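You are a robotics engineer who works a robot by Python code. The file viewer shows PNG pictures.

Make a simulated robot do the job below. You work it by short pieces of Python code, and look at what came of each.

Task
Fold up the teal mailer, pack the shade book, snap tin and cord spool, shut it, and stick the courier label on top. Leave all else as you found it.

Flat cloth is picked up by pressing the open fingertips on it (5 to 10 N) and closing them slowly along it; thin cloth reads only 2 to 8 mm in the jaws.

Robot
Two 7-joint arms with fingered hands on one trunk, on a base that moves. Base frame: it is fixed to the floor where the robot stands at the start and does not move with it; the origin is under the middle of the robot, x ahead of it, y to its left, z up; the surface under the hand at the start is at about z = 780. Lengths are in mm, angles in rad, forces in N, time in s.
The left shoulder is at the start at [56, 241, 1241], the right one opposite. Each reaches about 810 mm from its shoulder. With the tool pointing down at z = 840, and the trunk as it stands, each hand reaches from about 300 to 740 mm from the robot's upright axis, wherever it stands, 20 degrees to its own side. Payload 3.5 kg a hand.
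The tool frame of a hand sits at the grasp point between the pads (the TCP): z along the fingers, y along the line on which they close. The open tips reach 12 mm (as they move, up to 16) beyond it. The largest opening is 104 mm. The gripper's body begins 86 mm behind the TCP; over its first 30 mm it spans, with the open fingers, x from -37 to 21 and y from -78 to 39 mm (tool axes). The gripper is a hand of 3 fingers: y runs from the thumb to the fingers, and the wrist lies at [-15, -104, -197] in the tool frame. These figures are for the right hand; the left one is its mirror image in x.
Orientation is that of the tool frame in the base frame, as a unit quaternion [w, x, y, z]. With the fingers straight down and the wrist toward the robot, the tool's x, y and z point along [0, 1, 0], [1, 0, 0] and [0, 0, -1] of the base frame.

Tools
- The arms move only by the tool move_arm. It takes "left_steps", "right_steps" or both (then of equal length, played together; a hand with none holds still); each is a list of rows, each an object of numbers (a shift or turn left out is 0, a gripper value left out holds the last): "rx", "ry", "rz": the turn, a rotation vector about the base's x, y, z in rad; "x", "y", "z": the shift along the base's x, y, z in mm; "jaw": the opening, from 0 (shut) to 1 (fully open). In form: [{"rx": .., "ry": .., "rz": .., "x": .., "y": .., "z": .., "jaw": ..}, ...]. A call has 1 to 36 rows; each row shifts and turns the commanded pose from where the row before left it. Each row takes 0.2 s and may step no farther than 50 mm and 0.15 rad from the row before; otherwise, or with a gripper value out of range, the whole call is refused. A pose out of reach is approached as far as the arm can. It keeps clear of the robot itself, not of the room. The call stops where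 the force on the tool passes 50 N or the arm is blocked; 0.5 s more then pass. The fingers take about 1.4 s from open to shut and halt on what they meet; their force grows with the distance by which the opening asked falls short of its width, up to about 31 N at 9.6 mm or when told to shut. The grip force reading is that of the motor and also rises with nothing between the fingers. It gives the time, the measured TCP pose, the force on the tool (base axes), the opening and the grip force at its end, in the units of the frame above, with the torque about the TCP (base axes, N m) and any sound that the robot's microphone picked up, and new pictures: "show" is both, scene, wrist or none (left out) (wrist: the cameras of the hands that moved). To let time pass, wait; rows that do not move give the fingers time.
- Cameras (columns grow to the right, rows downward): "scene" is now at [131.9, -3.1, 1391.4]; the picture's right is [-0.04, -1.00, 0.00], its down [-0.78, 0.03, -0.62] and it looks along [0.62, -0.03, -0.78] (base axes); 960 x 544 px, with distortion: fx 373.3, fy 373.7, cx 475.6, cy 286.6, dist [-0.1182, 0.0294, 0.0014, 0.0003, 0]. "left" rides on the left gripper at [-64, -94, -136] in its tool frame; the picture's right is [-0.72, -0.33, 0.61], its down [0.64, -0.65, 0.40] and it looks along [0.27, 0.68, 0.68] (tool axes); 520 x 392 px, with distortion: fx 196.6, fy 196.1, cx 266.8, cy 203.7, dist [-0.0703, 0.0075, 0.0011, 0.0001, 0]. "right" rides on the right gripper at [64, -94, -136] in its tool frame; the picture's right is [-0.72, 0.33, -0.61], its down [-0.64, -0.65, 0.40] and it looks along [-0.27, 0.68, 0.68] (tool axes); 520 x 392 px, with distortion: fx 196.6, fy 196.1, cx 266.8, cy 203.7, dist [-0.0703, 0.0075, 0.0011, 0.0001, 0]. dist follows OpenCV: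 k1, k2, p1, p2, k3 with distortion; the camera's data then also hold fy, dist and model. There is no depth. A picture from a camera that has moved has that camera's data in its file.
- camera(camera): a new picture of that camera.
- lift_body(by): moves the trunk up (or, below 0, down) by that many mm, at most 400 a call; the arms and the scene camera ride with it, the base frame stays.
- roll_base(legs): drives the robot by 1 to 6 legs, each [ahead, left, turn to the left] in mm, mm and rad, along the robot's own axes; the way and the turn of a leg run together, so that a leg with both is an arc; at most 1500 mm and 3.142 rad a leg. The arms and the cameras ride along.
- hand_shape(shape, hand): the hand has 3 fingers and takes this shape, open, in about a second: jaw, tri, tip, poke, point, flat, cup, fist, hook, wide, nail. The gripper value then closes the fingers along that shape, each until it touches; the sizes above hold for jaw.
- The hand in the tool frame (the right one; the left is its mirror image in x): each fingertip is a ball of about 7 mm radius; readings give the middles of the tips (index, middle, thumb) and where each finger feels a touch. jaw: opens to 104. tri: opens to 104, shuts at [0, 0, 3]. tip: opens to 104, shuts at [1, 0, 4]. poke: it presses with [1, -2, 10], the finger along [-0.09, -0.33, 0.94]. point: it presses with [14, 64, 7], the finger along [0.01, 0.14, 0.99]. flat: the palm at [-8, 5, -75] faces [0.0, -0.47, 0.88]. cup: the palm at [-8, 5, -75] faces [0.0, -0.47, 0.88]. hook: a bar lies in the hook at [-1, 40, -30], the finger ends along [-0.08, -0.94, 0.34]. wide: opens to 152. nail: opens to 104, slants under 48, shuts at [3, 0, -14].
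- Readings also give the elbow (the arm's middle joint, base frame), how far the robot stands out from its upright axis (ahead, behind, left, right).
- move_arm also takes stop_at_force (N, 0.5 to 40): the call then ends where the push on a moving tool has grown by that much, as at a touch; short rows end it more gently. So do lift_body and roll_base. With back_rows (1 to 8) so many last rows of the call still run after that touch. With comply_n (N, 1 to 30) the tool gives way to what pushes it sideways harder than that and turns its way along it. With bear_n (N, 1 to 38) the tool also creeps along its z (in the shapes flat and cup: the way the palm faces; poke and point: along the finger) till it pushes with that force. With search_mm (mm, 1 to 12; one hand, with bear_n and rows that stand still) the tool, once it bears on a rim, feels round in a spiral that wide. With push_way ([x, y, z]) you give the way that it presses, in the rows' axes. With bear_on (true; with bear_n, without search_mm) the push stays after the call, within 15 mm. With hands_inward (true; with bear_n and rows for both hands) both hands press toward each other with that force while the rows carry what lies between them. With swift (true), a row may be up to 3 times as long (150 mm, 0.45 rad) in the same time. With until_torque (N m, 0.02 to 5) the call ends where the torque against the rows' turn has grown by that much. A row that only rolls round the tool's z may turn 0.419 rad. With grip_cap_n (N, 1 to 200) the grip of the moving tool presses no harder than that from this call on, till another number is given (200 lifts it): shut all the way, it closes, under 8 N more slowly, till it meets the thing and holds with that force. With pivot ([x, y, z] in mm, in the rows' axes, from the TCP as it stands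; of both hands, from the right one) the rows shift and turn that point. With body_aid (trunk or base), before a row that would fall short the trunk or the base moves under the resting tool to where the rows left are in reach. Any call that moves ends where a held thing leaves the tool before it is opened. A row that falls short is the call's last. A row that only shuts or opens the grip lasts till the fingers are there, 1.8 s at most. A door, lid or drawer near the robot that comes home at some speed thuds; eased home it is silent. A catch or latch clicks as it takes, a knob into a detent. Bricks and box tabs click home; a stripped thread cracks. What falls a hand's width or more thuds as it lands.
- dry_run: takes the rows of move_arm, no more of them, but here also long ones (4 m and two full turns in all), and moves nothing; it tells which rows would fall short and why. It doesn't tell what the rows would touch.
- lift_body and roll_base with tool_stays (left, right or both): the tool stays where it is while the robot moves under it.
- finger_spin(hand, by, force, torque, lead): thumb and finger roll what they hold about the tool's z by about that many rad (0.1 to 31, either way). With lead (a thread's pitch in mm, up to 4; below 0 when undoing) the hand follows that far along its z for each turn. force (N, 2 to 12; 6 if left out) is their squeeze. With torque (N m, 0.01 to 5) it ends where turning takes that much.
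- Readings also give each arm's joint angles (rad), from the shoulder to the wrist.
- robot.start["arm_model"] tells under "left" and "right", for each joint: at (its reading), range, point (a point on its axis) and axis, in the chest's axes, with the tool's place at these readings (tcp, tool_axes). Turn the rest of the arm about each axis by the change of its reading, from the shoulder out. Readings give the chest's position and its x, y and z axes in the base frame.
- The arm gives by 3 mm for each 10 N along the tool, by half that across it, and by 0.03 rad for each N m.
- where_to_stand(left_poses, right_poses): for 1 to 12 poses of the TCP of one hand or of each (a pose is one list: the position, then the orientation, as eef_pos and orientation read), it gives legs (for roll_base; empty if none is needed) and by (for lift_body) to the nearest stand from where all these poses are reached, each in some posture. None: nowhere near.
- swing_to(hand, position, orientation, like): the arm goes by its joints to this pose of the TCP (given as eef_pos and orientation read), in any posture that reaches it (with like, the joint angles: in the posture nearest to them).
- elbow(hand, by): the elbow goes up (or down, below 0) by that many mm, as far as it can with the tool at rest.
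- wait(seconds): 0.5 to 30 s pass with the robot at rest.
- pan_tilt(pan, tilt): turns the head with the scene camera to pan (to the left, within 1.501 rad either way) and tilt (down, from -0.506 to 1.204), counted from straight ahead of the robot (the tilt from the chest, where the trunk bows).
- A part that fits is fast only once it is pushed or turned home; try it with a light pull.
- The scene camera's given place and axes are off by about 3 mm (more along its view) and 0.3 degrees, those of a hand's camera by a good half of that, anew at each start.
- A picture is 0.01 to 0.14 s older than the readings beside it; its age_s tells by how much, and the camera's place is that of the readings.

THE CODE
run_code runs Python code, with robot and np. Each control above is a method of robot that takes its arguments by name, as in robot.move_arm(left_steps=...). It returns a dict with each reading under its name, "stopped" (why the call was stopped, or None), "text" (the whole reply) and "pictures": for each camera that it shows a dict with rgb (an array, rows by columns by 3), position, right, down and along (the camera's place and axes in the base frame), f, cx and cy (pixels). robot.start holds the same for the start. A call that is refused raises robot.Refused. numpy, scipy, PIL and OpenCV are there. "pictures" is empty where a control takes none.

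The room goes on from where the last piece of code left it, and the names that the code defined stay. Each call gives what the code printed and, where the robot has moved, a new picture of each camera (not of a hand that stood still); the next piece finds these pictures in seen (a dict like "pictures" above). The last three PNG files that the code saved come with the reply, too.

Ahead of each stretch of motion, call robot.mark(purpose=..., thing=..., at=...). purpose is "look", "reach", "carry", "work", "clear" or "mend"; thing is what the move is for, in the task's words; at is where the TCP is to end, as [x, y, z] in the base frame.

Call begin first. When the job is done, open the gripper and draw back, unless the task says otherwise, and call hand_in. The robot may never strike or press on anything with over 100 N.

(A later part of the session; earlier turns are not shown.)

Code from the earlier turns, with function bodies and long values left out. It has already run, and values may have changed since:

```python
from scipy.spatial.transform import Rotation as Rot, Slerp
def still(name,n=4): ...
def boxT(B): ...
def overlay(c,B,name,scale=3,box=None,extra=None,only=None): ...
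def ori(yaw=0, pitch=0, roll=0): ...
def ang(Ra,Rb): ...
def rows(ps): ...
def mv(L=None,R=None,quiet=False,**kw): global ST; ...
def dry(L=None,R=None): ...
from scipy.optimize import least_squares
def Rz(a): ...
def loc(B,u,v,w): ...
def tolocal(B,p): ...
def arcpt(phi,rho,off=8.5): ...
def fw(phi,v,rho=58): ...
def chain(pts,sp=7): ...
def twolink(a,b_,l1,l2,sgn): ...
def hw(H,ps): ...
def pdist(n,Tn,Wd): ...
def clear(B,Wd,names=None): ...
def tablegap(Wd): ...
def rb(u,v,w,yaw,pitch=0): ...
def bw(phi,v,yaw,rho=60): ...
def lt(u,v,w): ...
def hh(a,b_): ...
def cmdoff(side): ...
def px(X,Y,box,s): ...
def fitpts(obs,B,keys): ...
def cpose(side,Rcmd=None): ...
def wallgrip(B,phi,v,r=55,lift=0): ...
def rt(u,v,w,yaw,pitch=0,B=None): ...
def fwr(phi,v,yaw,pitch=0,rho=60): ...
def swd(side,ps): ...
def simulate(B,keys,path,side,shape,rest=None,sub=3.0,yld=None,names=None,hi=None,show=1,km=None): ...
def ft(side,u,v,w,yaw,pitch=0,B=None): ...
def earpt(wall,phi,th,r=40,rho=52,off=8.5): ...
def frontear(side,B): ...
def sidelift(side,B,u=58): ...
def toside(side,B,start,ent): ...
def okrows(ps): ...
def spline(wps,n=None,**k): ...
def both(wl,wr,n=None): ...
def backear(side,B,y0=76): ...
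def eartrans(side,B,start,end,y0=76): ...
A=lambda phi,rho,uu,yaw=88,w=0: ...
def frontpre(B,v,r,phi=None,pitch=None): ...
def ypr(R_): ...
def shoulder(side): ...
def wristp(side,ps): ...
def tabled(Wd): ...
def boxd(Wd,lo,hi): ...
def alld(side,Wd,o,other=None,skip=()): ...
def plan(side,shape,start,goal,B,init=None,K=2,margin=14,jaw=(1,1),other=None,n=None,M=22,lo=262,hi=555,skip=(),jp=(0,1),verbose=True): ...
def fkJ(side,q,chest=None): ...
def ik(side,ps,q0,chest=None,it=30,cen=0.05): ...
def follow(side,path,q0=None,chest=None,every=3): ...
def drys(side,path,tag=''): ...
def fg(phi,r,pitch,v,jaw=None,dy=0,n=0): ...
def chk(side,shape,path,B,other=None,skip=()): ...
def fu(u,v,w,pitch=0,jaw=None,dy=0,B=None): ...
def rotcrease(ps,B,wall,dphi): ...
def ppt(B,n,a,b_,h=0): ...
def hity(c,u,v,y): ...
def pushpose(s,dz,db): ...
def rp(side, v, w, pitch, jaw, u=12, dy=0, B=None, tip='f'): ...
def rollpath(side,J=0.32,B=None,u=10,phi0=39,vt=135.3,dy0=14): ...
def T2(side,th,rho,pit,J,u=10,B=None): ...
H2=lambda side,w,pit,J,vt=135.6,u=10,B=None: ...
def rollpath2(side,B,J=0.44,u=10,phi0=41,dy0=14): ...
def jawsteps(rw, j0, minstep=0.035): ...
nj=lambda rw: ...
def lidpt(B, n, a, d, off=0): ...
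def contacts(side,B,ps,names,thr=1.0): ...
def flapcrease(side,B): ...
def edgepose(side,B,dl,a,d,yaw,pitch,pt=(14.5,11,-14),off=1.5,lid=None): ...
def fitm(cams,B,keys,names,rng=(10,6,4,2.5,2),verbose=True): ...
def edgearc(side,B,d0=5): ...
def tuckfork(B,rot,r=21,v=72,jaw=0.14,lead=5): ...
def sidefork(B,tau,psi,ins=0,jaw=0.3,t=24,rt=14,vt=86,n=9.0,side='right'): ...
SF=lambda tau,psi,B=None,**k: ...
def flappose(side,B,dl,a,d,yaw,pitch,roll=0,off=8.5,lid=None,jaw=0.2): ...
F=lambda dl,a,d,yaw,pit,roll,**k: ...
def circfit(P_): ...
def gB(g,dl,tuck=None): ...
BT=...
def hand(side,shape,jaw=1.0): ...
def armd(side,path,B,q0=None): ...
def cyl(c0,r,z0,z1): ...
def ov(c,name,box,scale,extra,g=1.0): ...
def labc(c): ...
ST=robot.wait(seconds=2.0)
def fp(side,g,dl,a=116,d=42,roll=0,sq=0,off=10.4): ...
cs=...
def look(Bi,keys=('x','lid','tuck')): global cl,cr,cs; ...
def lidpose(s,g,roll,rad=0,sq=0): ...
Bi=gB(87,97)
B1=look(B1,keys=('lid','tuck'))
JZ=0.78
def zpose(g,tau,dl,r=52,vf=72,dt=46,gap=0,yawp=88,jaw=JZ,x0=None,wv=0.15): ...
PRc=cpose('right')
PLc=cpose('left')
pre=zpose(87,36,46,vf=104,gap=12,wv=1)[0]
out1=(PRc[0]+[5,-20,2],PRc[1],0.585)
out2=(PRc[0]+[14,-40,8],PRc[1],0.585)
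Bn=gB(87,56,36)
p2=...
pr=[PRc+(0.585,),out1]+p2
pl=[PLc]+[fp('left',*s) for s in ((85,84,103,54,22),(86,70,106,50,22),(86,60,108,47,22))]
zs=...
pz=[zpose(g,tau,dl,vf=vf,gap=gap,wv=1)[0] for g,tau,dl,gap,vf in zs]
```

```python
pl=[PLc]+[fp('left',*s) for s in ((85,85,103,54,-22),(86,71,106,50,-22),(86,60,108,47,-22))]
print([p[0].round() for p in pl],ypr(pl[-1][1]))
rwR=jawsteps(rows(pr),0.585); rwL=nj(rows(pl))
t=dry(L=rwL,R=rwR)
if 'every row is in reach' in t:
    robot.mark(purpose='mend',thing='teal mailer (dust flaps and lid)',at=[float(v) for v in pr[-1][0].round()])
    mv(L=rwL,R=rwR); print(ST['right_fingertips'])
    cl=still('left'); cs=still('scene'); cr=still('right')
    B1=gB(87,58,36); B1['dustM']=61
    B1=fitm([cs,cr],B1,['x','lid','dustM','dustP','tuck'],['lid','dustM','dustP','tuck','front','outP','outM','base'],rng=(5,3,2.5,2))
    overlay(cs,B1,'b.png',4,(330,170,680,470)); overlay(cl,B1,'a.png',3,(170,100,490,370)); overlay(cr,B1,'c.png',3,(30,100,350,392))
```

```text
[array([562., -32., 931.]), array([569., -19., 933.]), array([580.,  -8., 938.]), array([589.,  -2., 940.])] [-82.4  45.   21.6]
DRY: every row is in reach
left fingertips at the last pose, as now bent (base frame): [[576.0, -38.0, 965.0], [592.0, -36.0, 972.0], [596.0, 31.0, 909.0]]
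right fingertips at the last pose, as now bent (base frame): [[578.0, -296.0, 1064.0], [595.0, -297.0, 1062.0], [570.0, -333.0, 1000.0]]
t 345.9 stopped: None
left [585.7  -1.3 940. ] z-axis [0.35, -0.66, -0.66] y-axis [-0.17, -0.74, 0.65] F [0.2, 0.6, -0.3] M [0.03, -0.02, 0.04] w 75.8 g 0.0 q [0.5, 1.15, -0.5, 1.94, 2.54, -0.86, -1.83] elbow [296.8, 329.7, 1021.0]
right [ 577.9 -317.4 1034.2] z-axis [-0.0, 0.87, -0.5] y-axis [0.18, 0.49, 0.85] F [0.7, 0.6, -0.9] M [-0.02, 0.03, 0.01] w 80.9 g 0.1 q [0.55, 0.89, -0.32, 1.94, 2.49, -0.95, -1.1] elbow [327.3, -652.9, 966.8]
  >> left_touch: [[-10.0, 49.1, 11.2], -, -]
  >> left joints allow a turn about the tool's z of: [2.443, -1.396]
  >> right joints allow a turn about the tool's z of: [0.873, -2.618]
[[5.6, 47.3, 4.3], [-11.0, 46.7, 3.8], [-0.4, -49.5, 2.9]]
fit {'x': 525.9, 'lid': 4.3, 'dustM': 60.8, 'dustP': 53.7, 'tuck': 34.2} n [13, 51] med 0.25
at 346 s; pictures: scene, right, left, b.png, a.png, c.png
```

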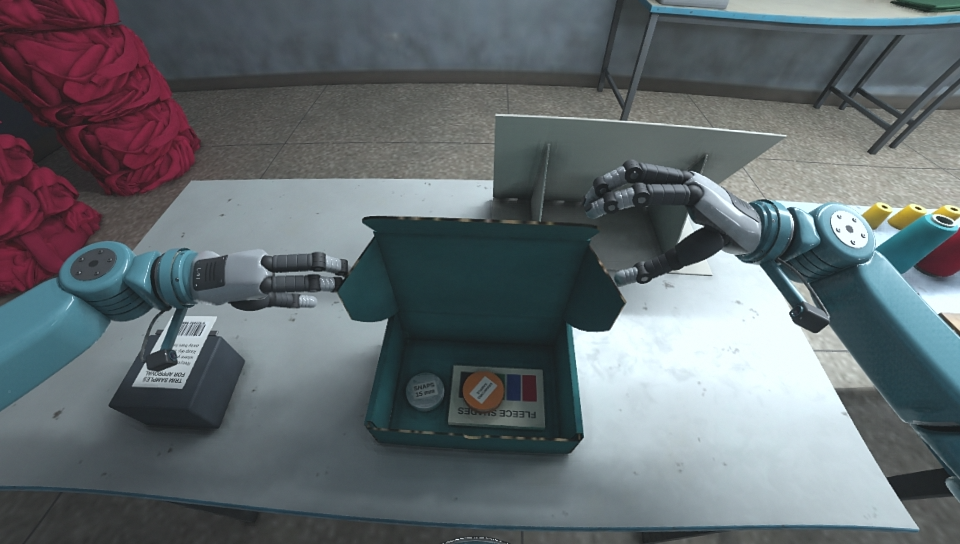

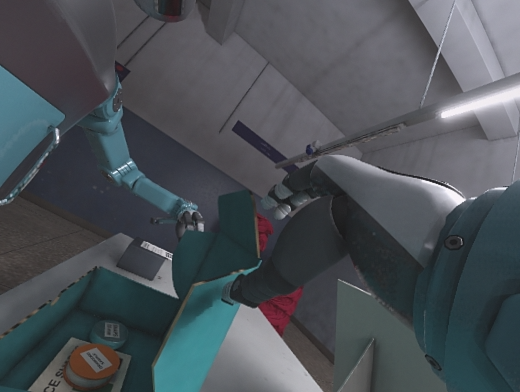

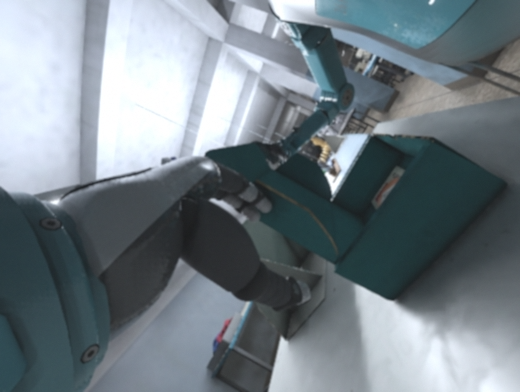

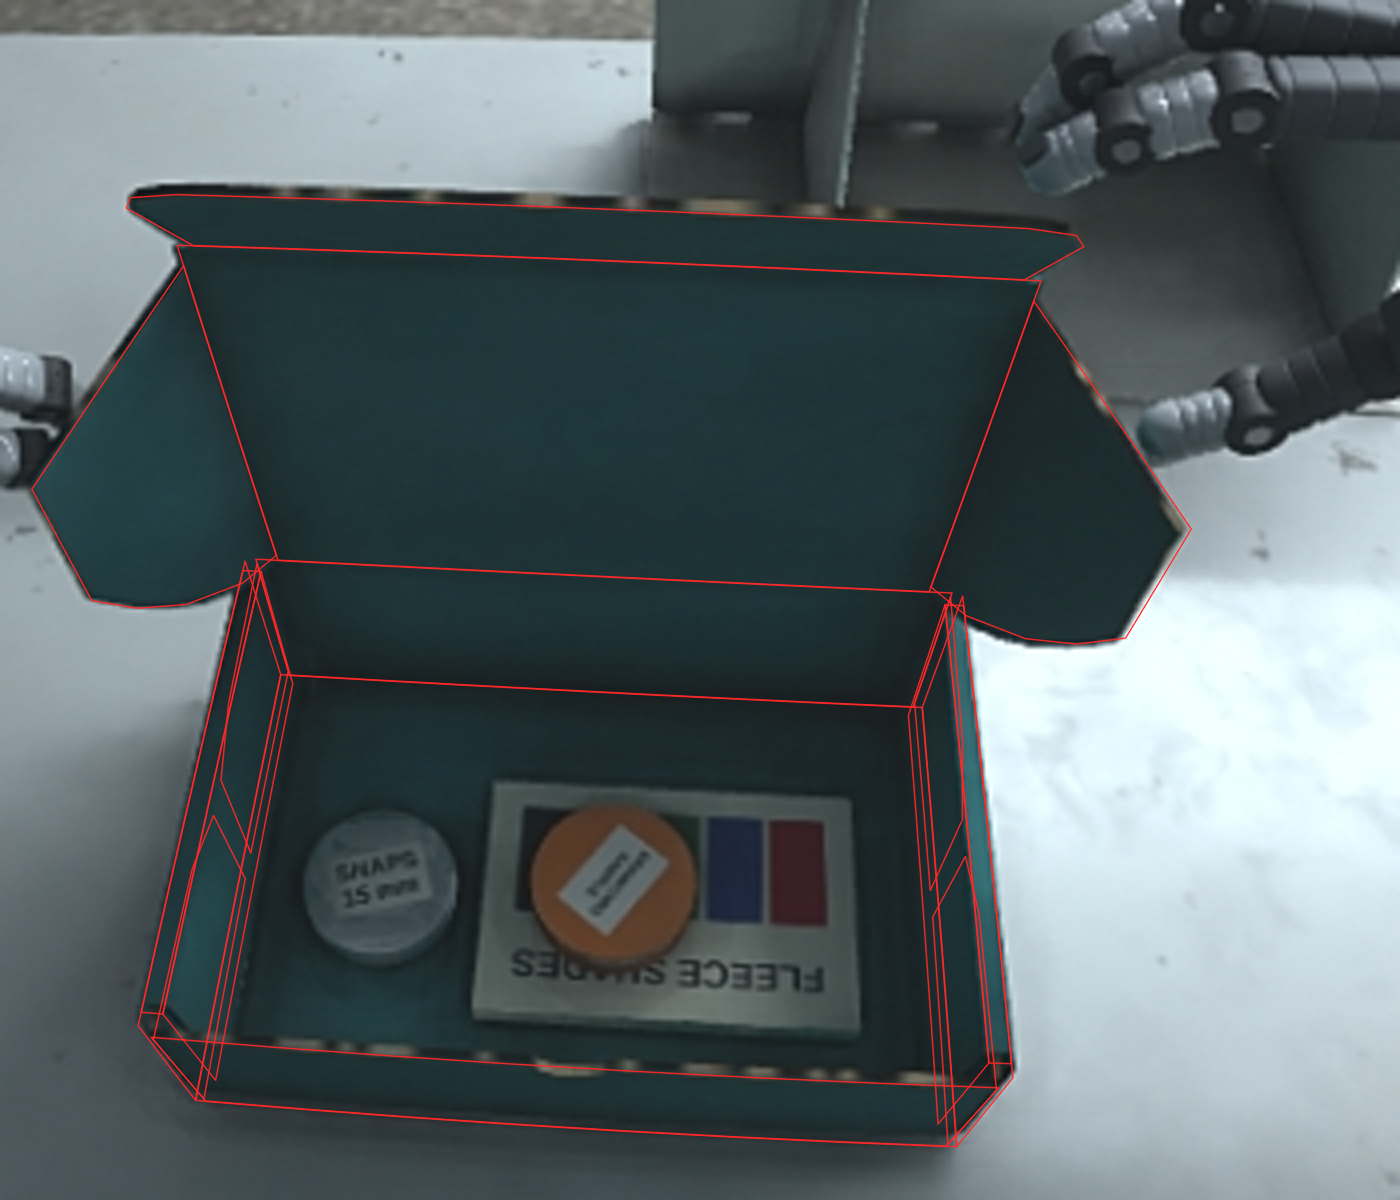

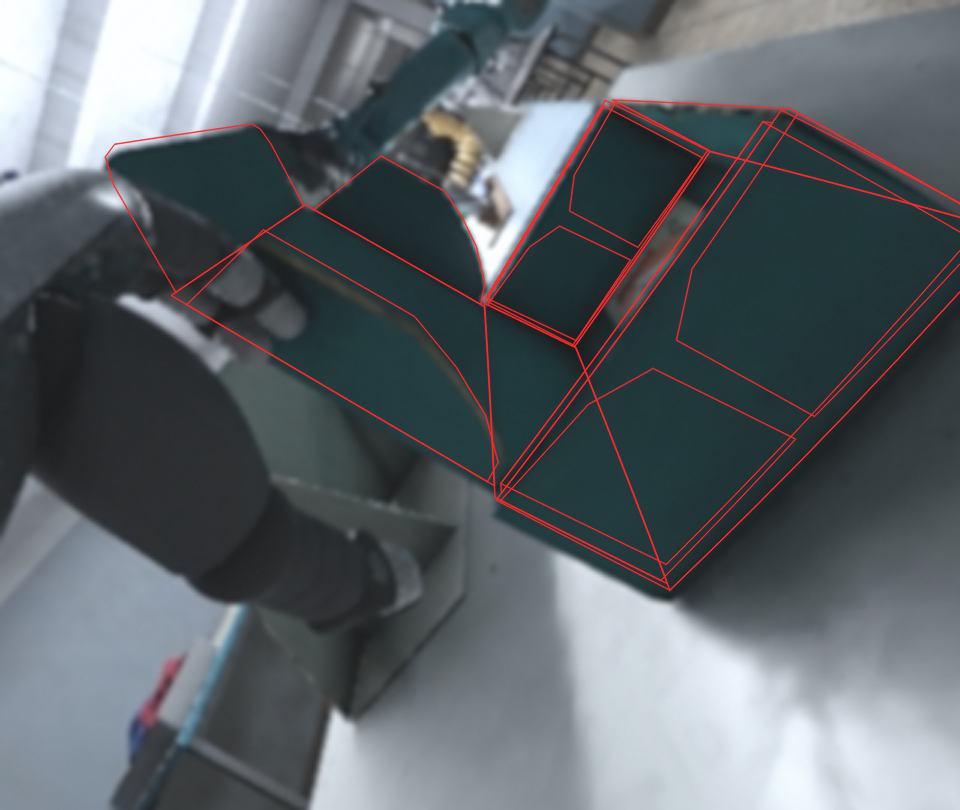

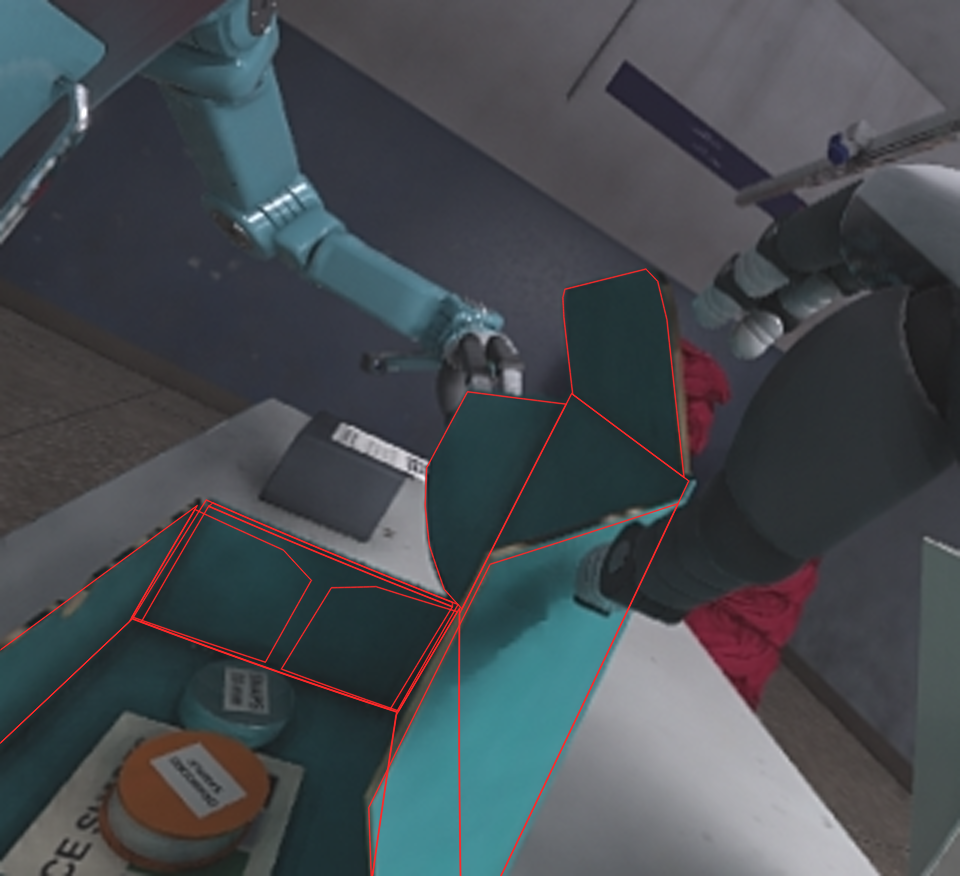

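```python
BT.update(x=527,lid=4.3,tuck=35)
zs=[(86.5,35,58,5,96),(86.2,35,74,0.5,87),(85.7,41,88,0,78),(84.8,49,97,0,72),(82.5,57,98,0,72),(78,62,98,0,72),(72.5,64,98,0,72),(67,64,98,0,72),(61,64,97,0,72)]
PRc=cpose('right'); PLc=cpose('left'); print(PRc[0],PLc[0])
pr=[PRc]+[zpose(g,tau,dl,vf=vf,gap=gap,wv=1)[0] for g,tau,dl,gap,vf in zs]
pl=[PLc]+[fp('left',g,max(dl,64),108,46,-22) for g,tau,dl,gap,vf in zs]
for a_,b_ in zip(pl,pr): print(a_[0].round(),b_[0].round(),ypr(b_[1]).round())
print(okrows(pr),okrows(pl))
t=dry(L=nj(rows(pl)),R=nj(rows(pr))) if okrows(pr) else ''
if 'every row is in reach' in t:
    robot.mark(purpose='work',thing='teal mailer (dust flaps and lid)',at=[float(v) for v in pr[-1][0].round()])
    mv(L=nj(rows(pl)),R=nj(rows(pr)))
    B1=look(gB(61,97,64),keys=('lid','tuck'))
```

```text
[ 577.9 -317.4 1034.2] [587.8  -0.9 940.7]
[588.  -1. 941.] [ 578. -317. 1034.] [85. 60.  9.]
[587.  -5. 941.] [ 570. -309. 1029.] [85. 59. 10.]
[581. -12. 940.] [ 564. -299. 1026.] [85. 60. 13.]
[575. -22. 939.] [ 559. -289. 1022.] [85. 61. 11.]
[572. -29. 938.] [ 553. -282. 1016.] [85. 62.  7.]
[568. -30. 936.] [ 545. -281. 1008.] [85. 63.  1.]
[560. -29. 931.] [ 533. -281.  999.] [85. 63. -6.]
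[551. -29. 924.] [ 520. -280.  990.] [ 85.  63. -12.]
[543. -29. 916.] [ 508. -279.  981.] [ 85.  63. -17.]
[535. -27. 907.] [ 496. -279.  970.] [ 85.  63. -23.]
True True
DRY: every row is in reach
left fingertips at the last pose, as now bent (base frame): [[524.0, -64.0, 932.0], [539.0, -62.0, 938.0], [544.0, 4.0, 875.0]]
right fingertips at the last pose, as now bent (base frame): [[476.0, -252.0, 1005.0], [492.0, -254.0, 1012.0], [511.0, -300.0, 929.0]]
t 348.1 stopped: None
left [535.8 -27.5 906.8] z-axis [0.36, -0.67, -0.65] y-axis [-0.16, -0.73, 0.66] F [-0.2, 1.6, -1.1] M [0.0, -0.02, -0.04] w 76.3 g 0.1 q [0.22, 1.16, -0.41, 2.1, 2.51, -0.73, -1.94] elbow [263.5, 329.5, 1011.7]
right [ 493.7 -278.1  970.6] z-axis [0.27, 0.87, -0.41] y-axis [-0.3, 0.48, 0.82] F [-0.6, -1.7, 2.7] M [-0.01, 0.06, -0.03] w 80.7 g 0.1 q [0.1, 0.74, -0.15, 2.2, 2.33, -0.99, -1.74] elbow [244.4, -624.6, 914.1]
  >> left_touch: [[-10.0, 50.5, 11.0], -, -]
  >> right_touch: [[8.4, 42.5, 5.8], -, [-1.3, -46.1, 8.5]]
  >> left joints allow a turn about the tool's z of: [2.793, -1.222]
  >> right joints allow a turn about the tool's z of: [1.047, -2.443]
fit {'lid': 34.4, 'tuck': 48.0} n [20, 31] med 0.5
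left [(112, 4.2, 37), (108, 7.3, 22), (110, -4.7, 41)]
right [(194, -42.8, 29), (190, -41.4, 13), (189, -42.1, 33), (109, -3.2, 39)]
at 348 s; pictures: scene, right, left, b.png, a.png, c.png
```

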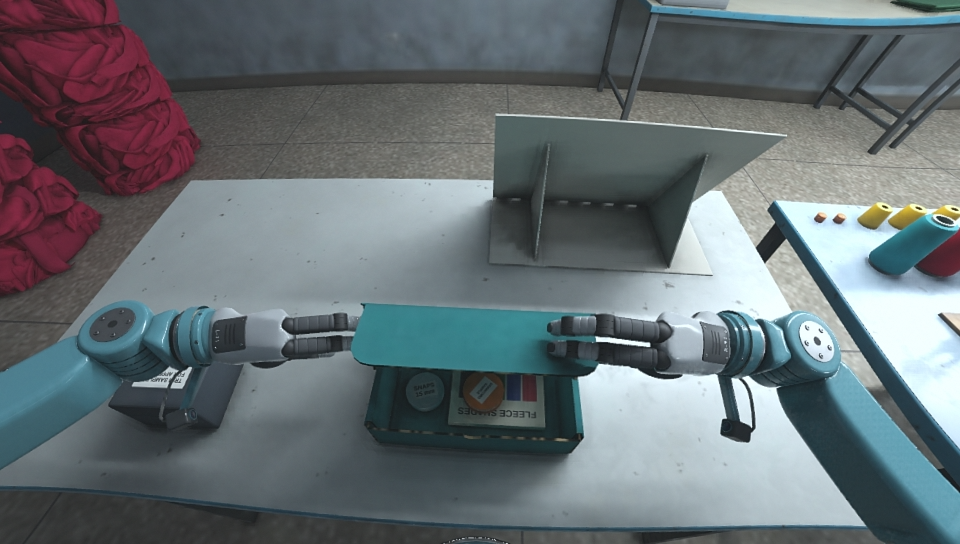

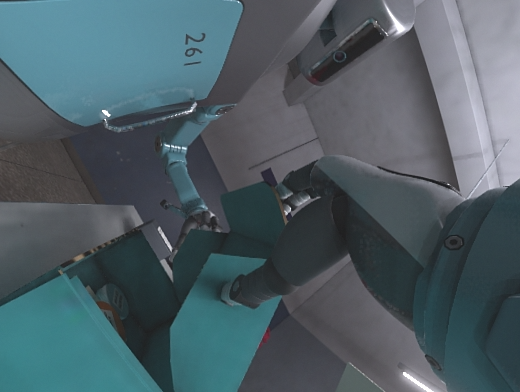

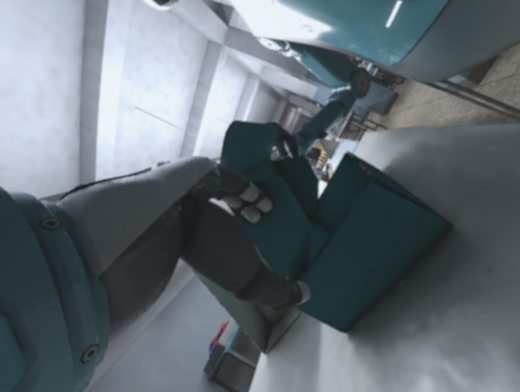

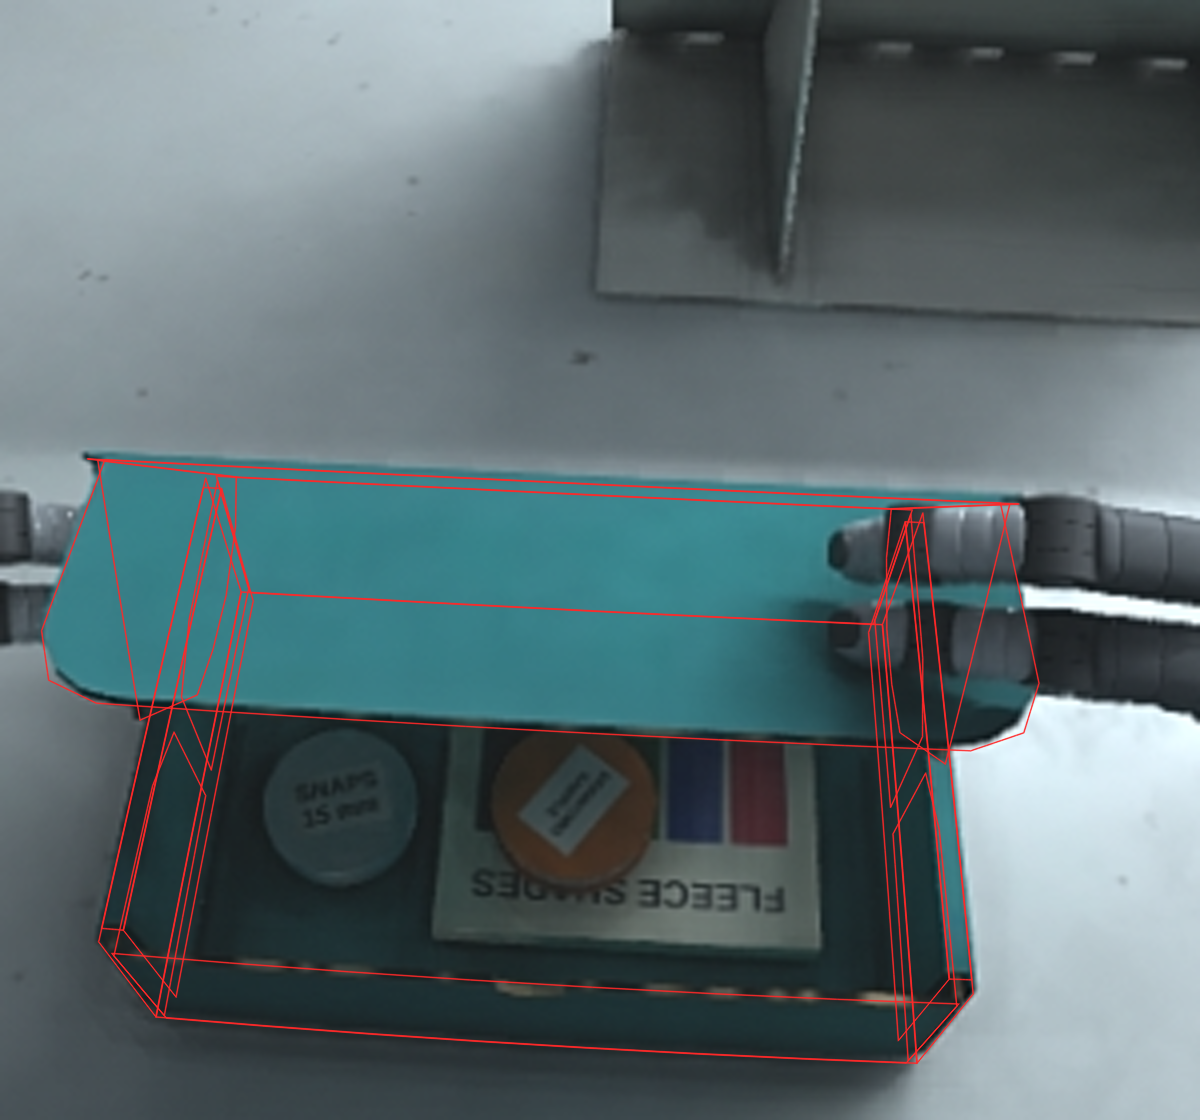

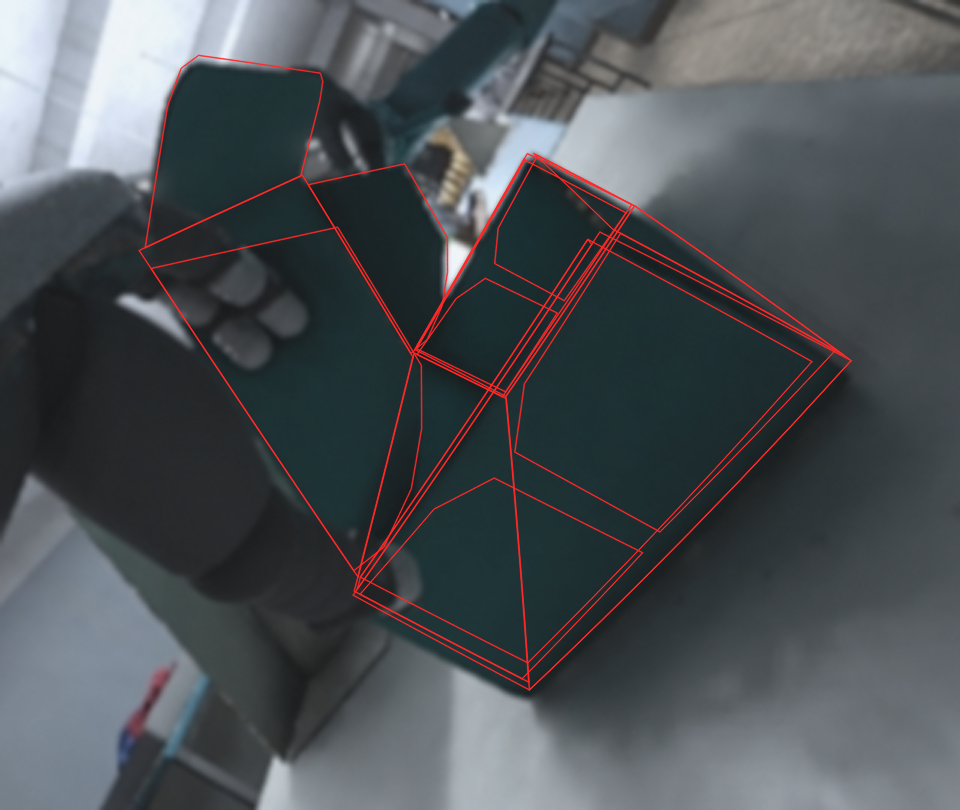

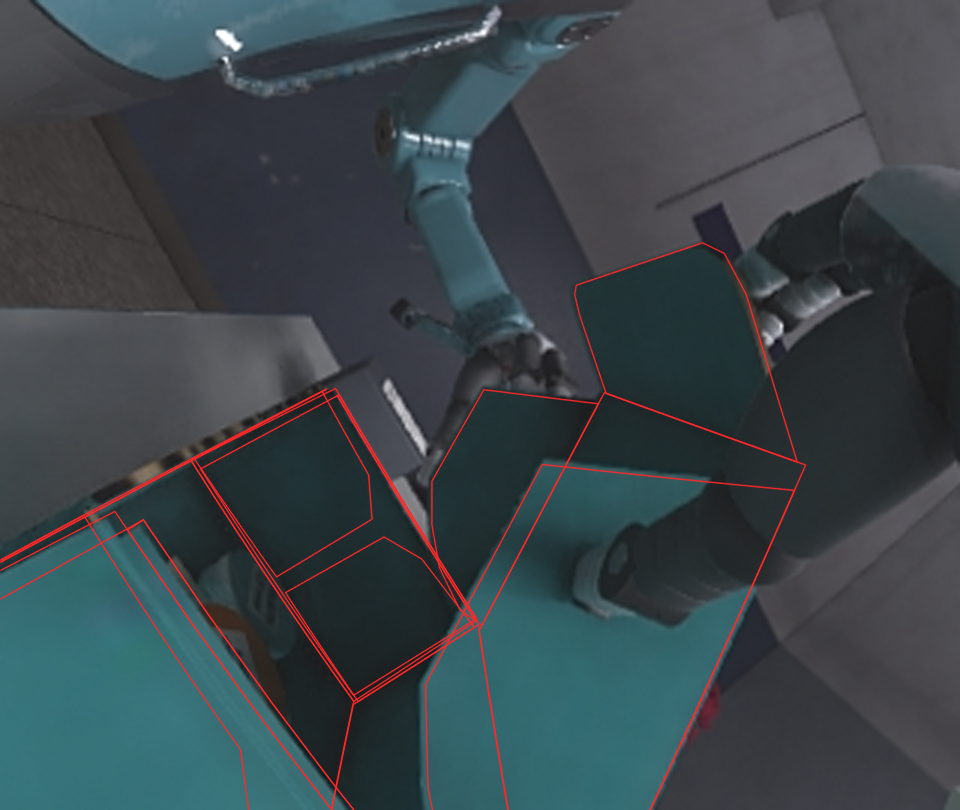

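```python
def rpose(g,tau,ri,pitch,roll,vf=72,gap=0,yaw=88,jaw=JZ):
    B=gB(g,89,tau); h=7+52*jaw; ax=Rz(B['yaw'])@np.array([0,1.,0])
    R_=Rot.from_rotvec(ax*np.radians(roll)).as_matrix()@ori(B['yaw']-180+yaw,pitch)
    Rt=boxT(B)['tuck'][0]; n_=-Rt[:,2]; dm=(R_@np.array([-16.6,0,0]))@n_
    return (lidpt(B,'tuck',ri,vf,8.0+gap-min(dm,0))-R_@np.array([5.6,h,4.]),R_,jaw)
def bpose(g,at_=55,vf=68,wf=66,gw=0,gt=0,jaw=1.0):
    B=gB(g,89); h=7+52*jaw; idx=np.array([-6,h,3.]); th=np.array([0,-h-1,2.]); Rl,tl=boxT(B)['lid']
    tI=loc(B,-83.2-1.5-7.2-gw,vf,wf)
    def mk(x): R_=ori(x[0],x[1],0); return (tI-R_@idx,R_,jaw)
    def res(x):
        p,R_,_=mk(x); q=Rl.T@(p+R_@th-tl); return [-q[0]-159.6-at_,-q[2]-10-gt]
    return mk(least_squares(res,[-62,-22]).x)
PRc=cpose('right'); PLc=cpose('left'); print(PRc[0],rpose(56.6,48,45,62.5,23)[0],ypr(PRc[1]),ypr(rpose(56.6,48,45,62.5,23)[1]))
rs=[(52,48,47,62.5,26),(47,48,49,62.5,29),(43,48,51,61,31),(40,48,53,56,33),(38,48,55,50,34),(36.5,48,57,44,35),(35.5,48,58.5,41,36),(35,48,59.5,40,36)]
pr=[PRc]+[rpose(*q) for q in rs]
for q,p in zip(rs,pr[1:]):
    B=gB(q[0],89,q[1]); print(q,p[0].round(),contacts('right',B,p,['tuck','dustP','topP','outP']),swd('right',p))
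pl=[PLc+(.735,)]+[fp('left',g,dl,111,40,-22) for g,dl in ((52,96),(47,95),(43,91))]
pl.append((pl[-1][0]+[2,16,3],pl[-1][1],.735))
Bp=gB(36,89,48); goal=bpose(35,gw=7,gt=9,wf=76); print(goal[0],ypr(goal[1]),swd('left',goal))
HR=hw(hand('right','jaw',JZ),pr[-1])
p2=plan('left','jaw',pl[-1],goal,Bp,init=[(np.array([570,10,925.]),ori(-78,25,10)),(np.array([615,-90,945.]),ori(-70,-5)),(np.array([605,-200,940.]),ori(-66,-22))],jaw=(.735,1),other=HR,margin=18,jp=(0.3,0.8))
pl+=p2[1:]
for p in pl: print(p[0].round(),ypr(p[1]).round())
dry(L=jawsteps(rows(pl),.735),R=nj(rows(pr))); follow('left',pl); armd('left',pl,Bp)
```

```text
[ 493.7 -278.1  970.6] [ 494.  -278.8  972.6] [ 84.   63.6 -23.1] [ 84.6  63.3 -23. ]
(52, 48, 47, 62.5, 26) [ 482. -278.  963.] tuck:-0.5#13(a207,d-42) dustP:-6.3#25(a114,d43) topP:54.0#25(a-180,d98) outP:54.5#25(a-180,d153) 311
(47, 48, 49, 62.5, 29) [ 471. -277.  951.] tuck:-0.5#13(a209,d-42) dustP:-6.4#25(a116,d47) topP:43.1#25(a-190,d98) outP:43.7#25(a-190,d142) 308
(43, 48, 51, 61, 31) [ 461. -278.  941.] tuck:-0.5#13(a211,d-42) dustP:-4.3#25(a119,d52) topP:34.2#25(a-198,d95) outP:34.6#25(a-198,d133) 302
(40, 48, 53, 56, 33) [ 453. -281.  934.] tuck:-0.4#13(a213,d-42) dustP:2.7#25(a125,d54) topP:30.2#25(a-206,d88) outP:30.2#25(a-206,d129) 282
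(38, 48, 55, 50, 34) [ 446. -284.  931.] tuck:-0.4#13(a215,d-42) dustP:10.5#25(a133,d55) topP:30.4#25(a-214,d81) outP:30.4#25(a-214,d128) 258
(36.5, 48, 57, 44, 35) [ 440. -287.  929.] tuck:-0.3#13(a217,d-42) dustP:18.7#25(a141,d55) topP:33.6#25(a-222,d73) outP:33.6#25(a-222,d129) 232
(35.5, 48, 58.5, 41, 36) [ 436. -289.  928.] tuck:-0.3#13(a218,d-42) dustP:23.3#25(a145,d55) topP:35.0#25(a-226,d70) outP:35.0#25(a-226,d129) 219
(35, 48, 59.5, 40, 36) [ 434. -289.  926.] tuck:-0.3#13(a219,d-42) dustP:25.1#25(a147,d56) topP:34.8#25(a-229,d69) outP:34.8#25(a-229,d128) 215
[ 603.2 -206.5  885. ] [-62.8 -23.7   0. ] 450
13 rows dustM:17/347 dustM:19/339 lid:18/330 lid:18/321 lid:20/313 lid:26/308 lid:33/308 lid:38/316 lid:35/330 lid:22/351 lid:19/375 lid:19/401 lid:14/427 back:7/450
[536. -28. 907.] [-82.  45.  22.]
[528. -25. 897.] [-82.  45.  22.]
[523. -24. 888.] [-82.  45.  22.]
[520. -21. 881.] [-82.  45.  22.]
[522.  -5. 884.] [-82.  45.  22.]
[533.  -3. 891.] [-81.  42.  20.]
[545.  -3. 898.] [-79.  37.  18.]
[557.  -6. 905.] [-78.  33.  16.]
[568. -14. 910.] [-76.  27.  14.]
[579. -26. 915.] [-74.  22.  12.]
[589. -42. 917.] [-73.  16.  10.]
[598. -61. 918.] [-71.   9.   8.]
[604. -84. 917.] [-69.   3.   6.]
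[ 609. -109.  914.] [-68.  -3.   5.]
[ 611. -134.  909.] [-66.  -9.   3.]
[ 611. -159.  903.] [-65. -14.   2.]
[ 608. -184.  895.] [-64. -19.   1.]
[ 603. -206.  885.] [-63. -24.   0.]
DRY: right hand would fall short: row 7 (row 7: joint 4 at its end (1 is at the shoulder); short by 4.0 mm and 0.052 rad; the last pose is in reach with the trunk moved by 50.0 mm; with body_aid the robot looks for a place from which the rows are in reach)
left fingertips at the last pose, as now bent (base frame): [[616.0, -245.0, 863.0], [630.0, -237.0, 863.0], [583.0, -168.0, 901.0]]
right fingertips at the last pose, as now bent (base frame): [[417.0, -250.0, 945.0], [431.0, -251.0, 955.0], [452.0, -326.0, 898.0]]
0 [0.19, 1.13, -0.36, 2.11, 2.47, -0.75, -1.9] err 0 elbow [ 259.  327. 1002.]
3 [0.03, 1.04, -0.23, 2.09, 2.37, -0.83, -1.9] err 0 elbow [235. 316. 979.]
6 [0.1, 1.12, -0.19, 2.14, 2.22, -0.76, -1.59] err 0 elbow [ 248.  328. 1001.]
9 [0.67, 1.14, -0.62, 2.23, 1.62, -0.75, -0.7] err 0 elbow [ 317.  325. 1025.]
12 [1.09, 0.75, -0.88, 2.14, 1.2, -1.27, -0.1] err 0 elbow [ 428.  248. 1008.]
15 [1.34, 0.36, -1.13, 1.82, 1.14, -1.55, 0.16] err 0 elbow [ 503.  139. 1031.]
17 [1.42, 0.14, -1.25, 1.58, 1.17, -1.6, 0.23] err 0 elbow [ 520.   73. 1047.]
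arm [63, 55, 46, 39, 42, 62, 83, 104, 123, 133, 126, 104, 91, 93, 101, 105, 94, 84]
at 348 s; pictures: scene
```

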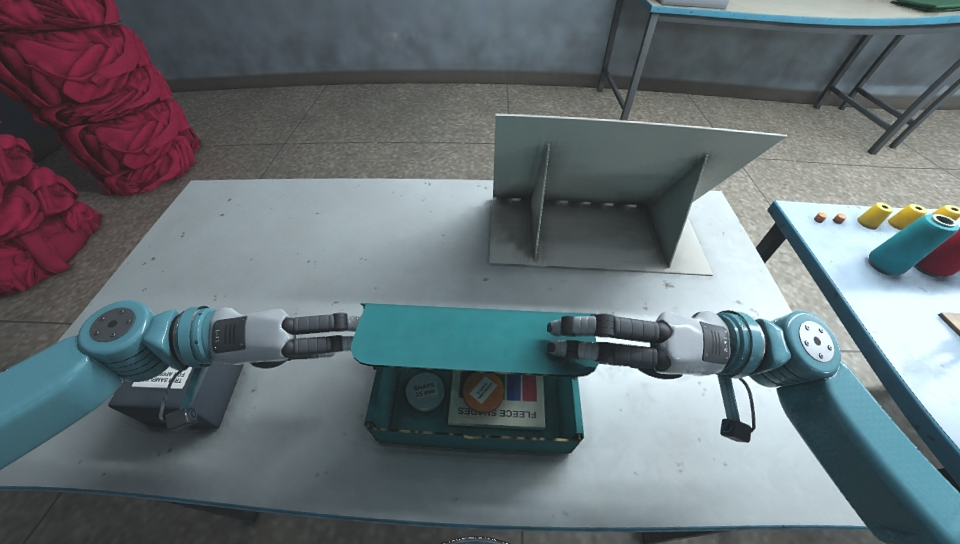

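```python
def rpose(g,tau,ri,pitch,roll,jaw=JZ,wy=0,vf=72,gap=0,yaw=88):
    B=gB(g,89,tau); h=7+52*jaw; ax=Rz(B['yaw'])@np.array([0,1.,0])
    R_=Rz(wy)@Rot.from_rotvec(ax*np.radians(roll)).as_matrix()@ori(B['yaw']-180+yaw,pitch)
    Rt=boxT(B)['tuck'][0]; n_=-Rt[:,2]; dm=(R_@np.array([-16.6,0,0]))@n_
    return (lidpt(B,'tuck',ri,vf,8.0+gap-min(dm,0))-R_@np.array([5.6,h,4.]),R_,jaw)
rs=[(52,48,47,63,26,JZ,0),(47,48,49,63.5,29,JZ,0),(43.5,48,51,62,31,JZ,0),(41,49,53,57,33,JZ,1),(39,50,55,53,34,0.85,2),(37,51,57,51,35,0.92,3),(35.5,52,58.5,50.5,36,1.0,4),(34.5,53,59.5,50,37,1.0,5),(34,53,60,50,37,1.0,5)]
rs2=[(33,60,60,50,42,1,5),(32,70,59,50,47,1,5),(31,80,57,50,52,1,4),(30,90,55,50,55,1,3),(29.5,100,53,50,57,1,2),(29,107,51,50,58,1,2),(25,107,50,50,58,1,2),(21,106,49,50,58,1,2)]
pr=[PRc+(JZ,)]+[rpose(*q) for q in rs]; pr2=[rpose(*q) for q in rs2]
for q,p in zip(rs+rs2,pr[1:]+pr2):
    B=gB(q[0],89,q[1]); W=hw(hand('right','jaw',p[2]),p); print(q,p[0].round(),contacts('right',B,p,['tuck','dustP','outP','front']),swd('right',p),'table',round(tabled(W).min()))
drys('right',pr+pr2); follow('right',pr+pr2,every=2)
```

```text
(52, 48, 47, 63, 26, 0.78, 0) [ 483. -278.  963.] tuck:-0.5#13(a207,d-42) dustP:-7.1#25(a114,d43) outP:54.3#25(a-180,d152) front:82.6#25(a-381,d3) 313 table 103
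(47, 48, 49, 63.5, 29, 0.78, 0) [ 471. -277.  951.] tuck:-0.5#13(a209,d-42) dustP:-7.9#25(a115,d48) outP:43.3#25(a-190,d141) front:68.0#25(a-370,d2) 312 table 86
(43.5, 48, 51, 62, 31, 0.78, 0) [ 463. -277.  942.] tuck:-0.5#13(a211,d-42) dustP:-5.7#25(a118,d51) outP:35.6#25(a-197,d133) front:57.5#25(a-362,d4) 306 table 80
(41, 49, 53, 57, 33, 0.78, 1) [ 456. -280.  936.] tuck:-0.4#13(a213,d-42) dustP:0.5#25(a123,d52) outP:31.5#25(a-203,d130) front:50.9#25(a-359,d10) 289 table 85
(39, 50, 55, 53, 34, 0.85, 2) [ 452. -284.  928.] tuck:-0.4#13(a215,d-42) dustP:9.3#25(a121,d56) outP:24.0#25(a-205,d122) front:44.4#25(a-351,d19) 280 table 87
(37, 51, 57, 51, 35, 0.92, 3) [ 448. -287.  920.] tuck:-0.4#13(a217,d-42) dustP:15.5#25(a117,d61) outP:17.3#25(a-206,d112) front:39.6#25(a-341,d26) 279 table 82
(35.5, 52, 58.5, 50.5, 36, 1.0, 4) [ 448. -289.  911.] tuck:-0.3#13(a218,d-42) dustP:20.2#25(a111,d64) outP:13.3#25(a-204,d102) front:39.1#25(a-331,d30) 285 table 74
(34.5, 53, 59.5, 50, 37, 1.0, 5) [ 446. -289.  908.] tuck:-0.3#13(a219,d-42) dustP:19.8#25(a111,d65) outP:11.5#25(a-204,d98) front:38.0#25(a-327,d30) 288 table 70
(34, 53, 60, 50, 37, 1.0, 5) [ 445. -289.  906.] tuck:-0.3#13(a220,d-42) dustP:19.8#25(a111,d66) outP:10.8#25(a-205,d97) front:36.6#25(a-326,d30) 288 table 68
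(33, 60, 60, 50, 42, 1, 5) [ 449. -289.  898.] tuck:-0.3#13(a220,d-42) dustP:19.3#25(a104,d65) outP:9.0#25(a-199,d91) front:39.9#26(a-325,d34) 294 table 55
(32, 70, 59, 50, 47, 1, 5) [ 455. -289.  889.] tuck:-0.3#13(a219,d-42) dustP:18.9#25(a93,d64) outP:8.5#25(a-189,d85) front:44.3#28(a-327,d43) 305 table 40
(31, 80, 57, 50, 52, 1, 4) [ 463. -290.  882.] tuck:-0.2#13(a217,d-42) dustP:19.9#25(a84,d61) outP:9.4#25(a-179,d81) front:40.6#13(a-364,d-42) 312 table 27
(30, 90, 55, 50, 55, 1, 3) [ 470. -291.  876.] tuck:-0.2#0(a198,d-42) dustP:21.1#25(a76,d58) outP:10.6#25(a-171,d77) front:31.9#13(a-356,d-42) 319 table 19
(29.5, 100, 53, 50, 57, 1, 2) [ 476. -292.  873.] tuck:-0.2#0(a196,d-41) dustP:22.5#25(a70,d56) outP:11.9#25(a-165,d75) front:27.0#13(a-352,d-42) 322 table 14
(29, 107, 51, 50, 58, 1, 2) [ 481. -292.  871.] tuck:-0.2#0(a195,d-41) dustP:22.5#25(a66,d54) outP:11.9#25(a-160,d74) front:24.8#21(a-351,d15) 327 table 11
(25, 107, 50, 50, 58, 1, 2) [ 478. -292.  861.] tuck:-0.2#0(a194,d-41) dustP:22.4#25(a67,d60) outP:11.9#25(a-162,d64) front:14.4#13(a-339,d-42) 333 table 1
(21, 106, 49, 50, 58, 1, 2) [ 475. -292.  851.] tuck:-0.2#0(a193,d-41) dustP:22.3#25(a70,d65) outP:6.7#21(a-256,d101) front:4.2#13(a-329,d-42) 339 table -9
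 every row is in reach
0 [0.1, 0.71, -0.13, 2.2, 2.31, -1.01, -1.72] err 0 elbow [ 240. -618.  907.]
2 [-0.01, 0.63, -0.07, 2.21, 2.26, -1.11, -1.85] err 0 elbow [ 212. -600.  894.]
4 [-0.12, 0.64, -0.01, 2.3, 2.15, -1.1, -1.86] err 0 elbow [ 188. -604.  899.]
6 [-0.18, 0.66, 0.03, 2.34, 2.06, -1.1, -1.87] err 0 elbow [ 174. -608.  906.]
8 [-0.18, 0.63, 0.03, 2.31, 2.05, -1.16, -1.93] err 0 elbow [ 172. -602.  902.]
10 [-0.2, 0.58, 0.03, 2.28, 2.03, -1.2, -2.04] err 0 elbow [ 166. -590.  895.]
12 [-0.19, 0.5, 0.04, 2.21, 1.99, -1.26, -2.25] err 0 elbow [ 163. -570.  883.]
14 [-0.18, 0.45, 0.06, 2.17, 1.96, -1.28, -2.36] err 0 elbow [ 162. -555.  875.]
16 [-0.18, 0.41, 0.06, 2.13, 1.94, -1.32, -2.41] err 0 elbow [ 161. -546.  871.]
17 [-0.19, 0.4, 0.06, 2.1, 1.93, -1.34, -2.44] err 0 elbow [ 157. -541.  870.]
at 348 s; pictures: scene
```

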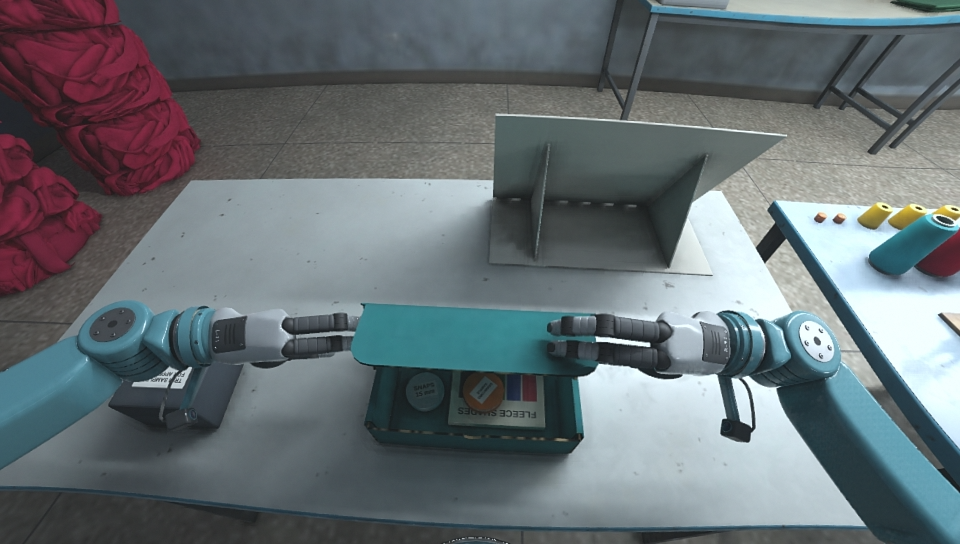

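```python
pl=[PLc+(.735,)]+[fp('left',g,dl,111,40,-22) for g,dl in ((52,96),(47,95),(43.5,91))]
pl.append((pl[-1][0]+[2,16,3],pl[-1][1],.735))
Bp=gB(35,89,53); goal=bpose(34,gw=7,gt=9,wf=76)
HR=hw(hand('right','jaw',1),pr[-1])
p2=plan('left','jaw',pl[-1],goal,Bp,init=[(np.array([570,10,925.]),ori(-78,25,10)),(np.array([615,-90,945.]),ori(-70,-5)),(np.array([605,-200,940.]),ori(-66,-22))],jaw=(.735,1),other=HR,margin=22,jp=(0.3,0.8))
pl+=p2[1:]
rwL=jawsteps(rows(pl),.735); rwR=jawsteps(rows(pr),JZ)
t=dry(L=rwL,R=rwR)
if 'every row is in reach' in t:
    robot.mark(purpose='work',thing='teal mailer (lid)',at=[float(v) for v in pr[-1][0].round()])
    mv(L=rwL,R=rwR); print(ST['left_fingertips'],ST['right_fingertips'])
    B1=look(gB(33,89,50),keys=('lid','tuck'))
```

```text
13 rows dustM:17/347 dustM:21/340 lid:22/332 lid:22/323 lid:23/315 dustM:26/310 lid:32/309 lid:37/316 lid:38/330 lid:25/350 lid:23/375 lid:22/401 lid:16/427 back:7/449
DRY: every row is in reach
left fingertips at the last pose, as now bent (base frame): [[616.0, -245.0, 863.0], [630.0, -237.0, 863.0], [582.0, -168.0, 900.0]]
right fingertips at the last pose, as now bent (base frame): [[422.0, -257.0, 929.0], [435.0, -257.0, 940.0], [471.0, -318.0, 874.0]]
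t 352.0 stopped: None
left [ 601.7 -206.8  885.1] z-axis [-0.19, 0.35, -0.92] y-axis [0.42, -0.81, -0.4] F [0.9, -0.4, -0.2] M [0.0, -0.02, 0.05] w 102.9 g 0.0 q [1.39, 0.13, -1.23, 1.57, 1.15, -1.61, 0.23] elbow [514.1, 73.8, 1041.2]
right [ 447.3 -288.9  905.7] z-axis [0.38, 0.78, -0.5] y-axis [-0.46, 0.63, 0.63] F [-1.0, -0.3, 1.0] M [0.05, 0.01, 0.0] w 100.8 g 0.1 q [-0.18, 0.78, -0.07, 2.29, 2.15, -1.02, -2.04] elbow [181.8, -635.3, 929.3]
  >> left_touch: [[-11.0, 51.6, 7.2], -, -]
  >> right_touch: [[7.0, 44.6, 8.5], -, -]
  >> left joints allow a turn about the tool's z of: [1.396, -1.92]
  >> right joints allow a turn about the tool's z of: [1.396, -1.396]
[[-6.6, 54.1, 3.9], [11.1, 58.6, 4.4], [-0.1, -59.3, 2.5]] [[5.9, 49.2, 5.0], [-11.3, 59.2, 4.5], [-0.7, -58.7, 2.3]]
fit {'lid': 60.0, 'tuck': 52.5} n [9, 24] med 0.48
left [(-10, -49.5, -6), (-26, -55.2, -12), (-6, -50.3, -1)]
right [(194, -37.0, 35), (196, -43.1, 16), (189, -36.9, 38)]
at 352 s; pictures: scene, right, left, b.png, a.png, c.png
```

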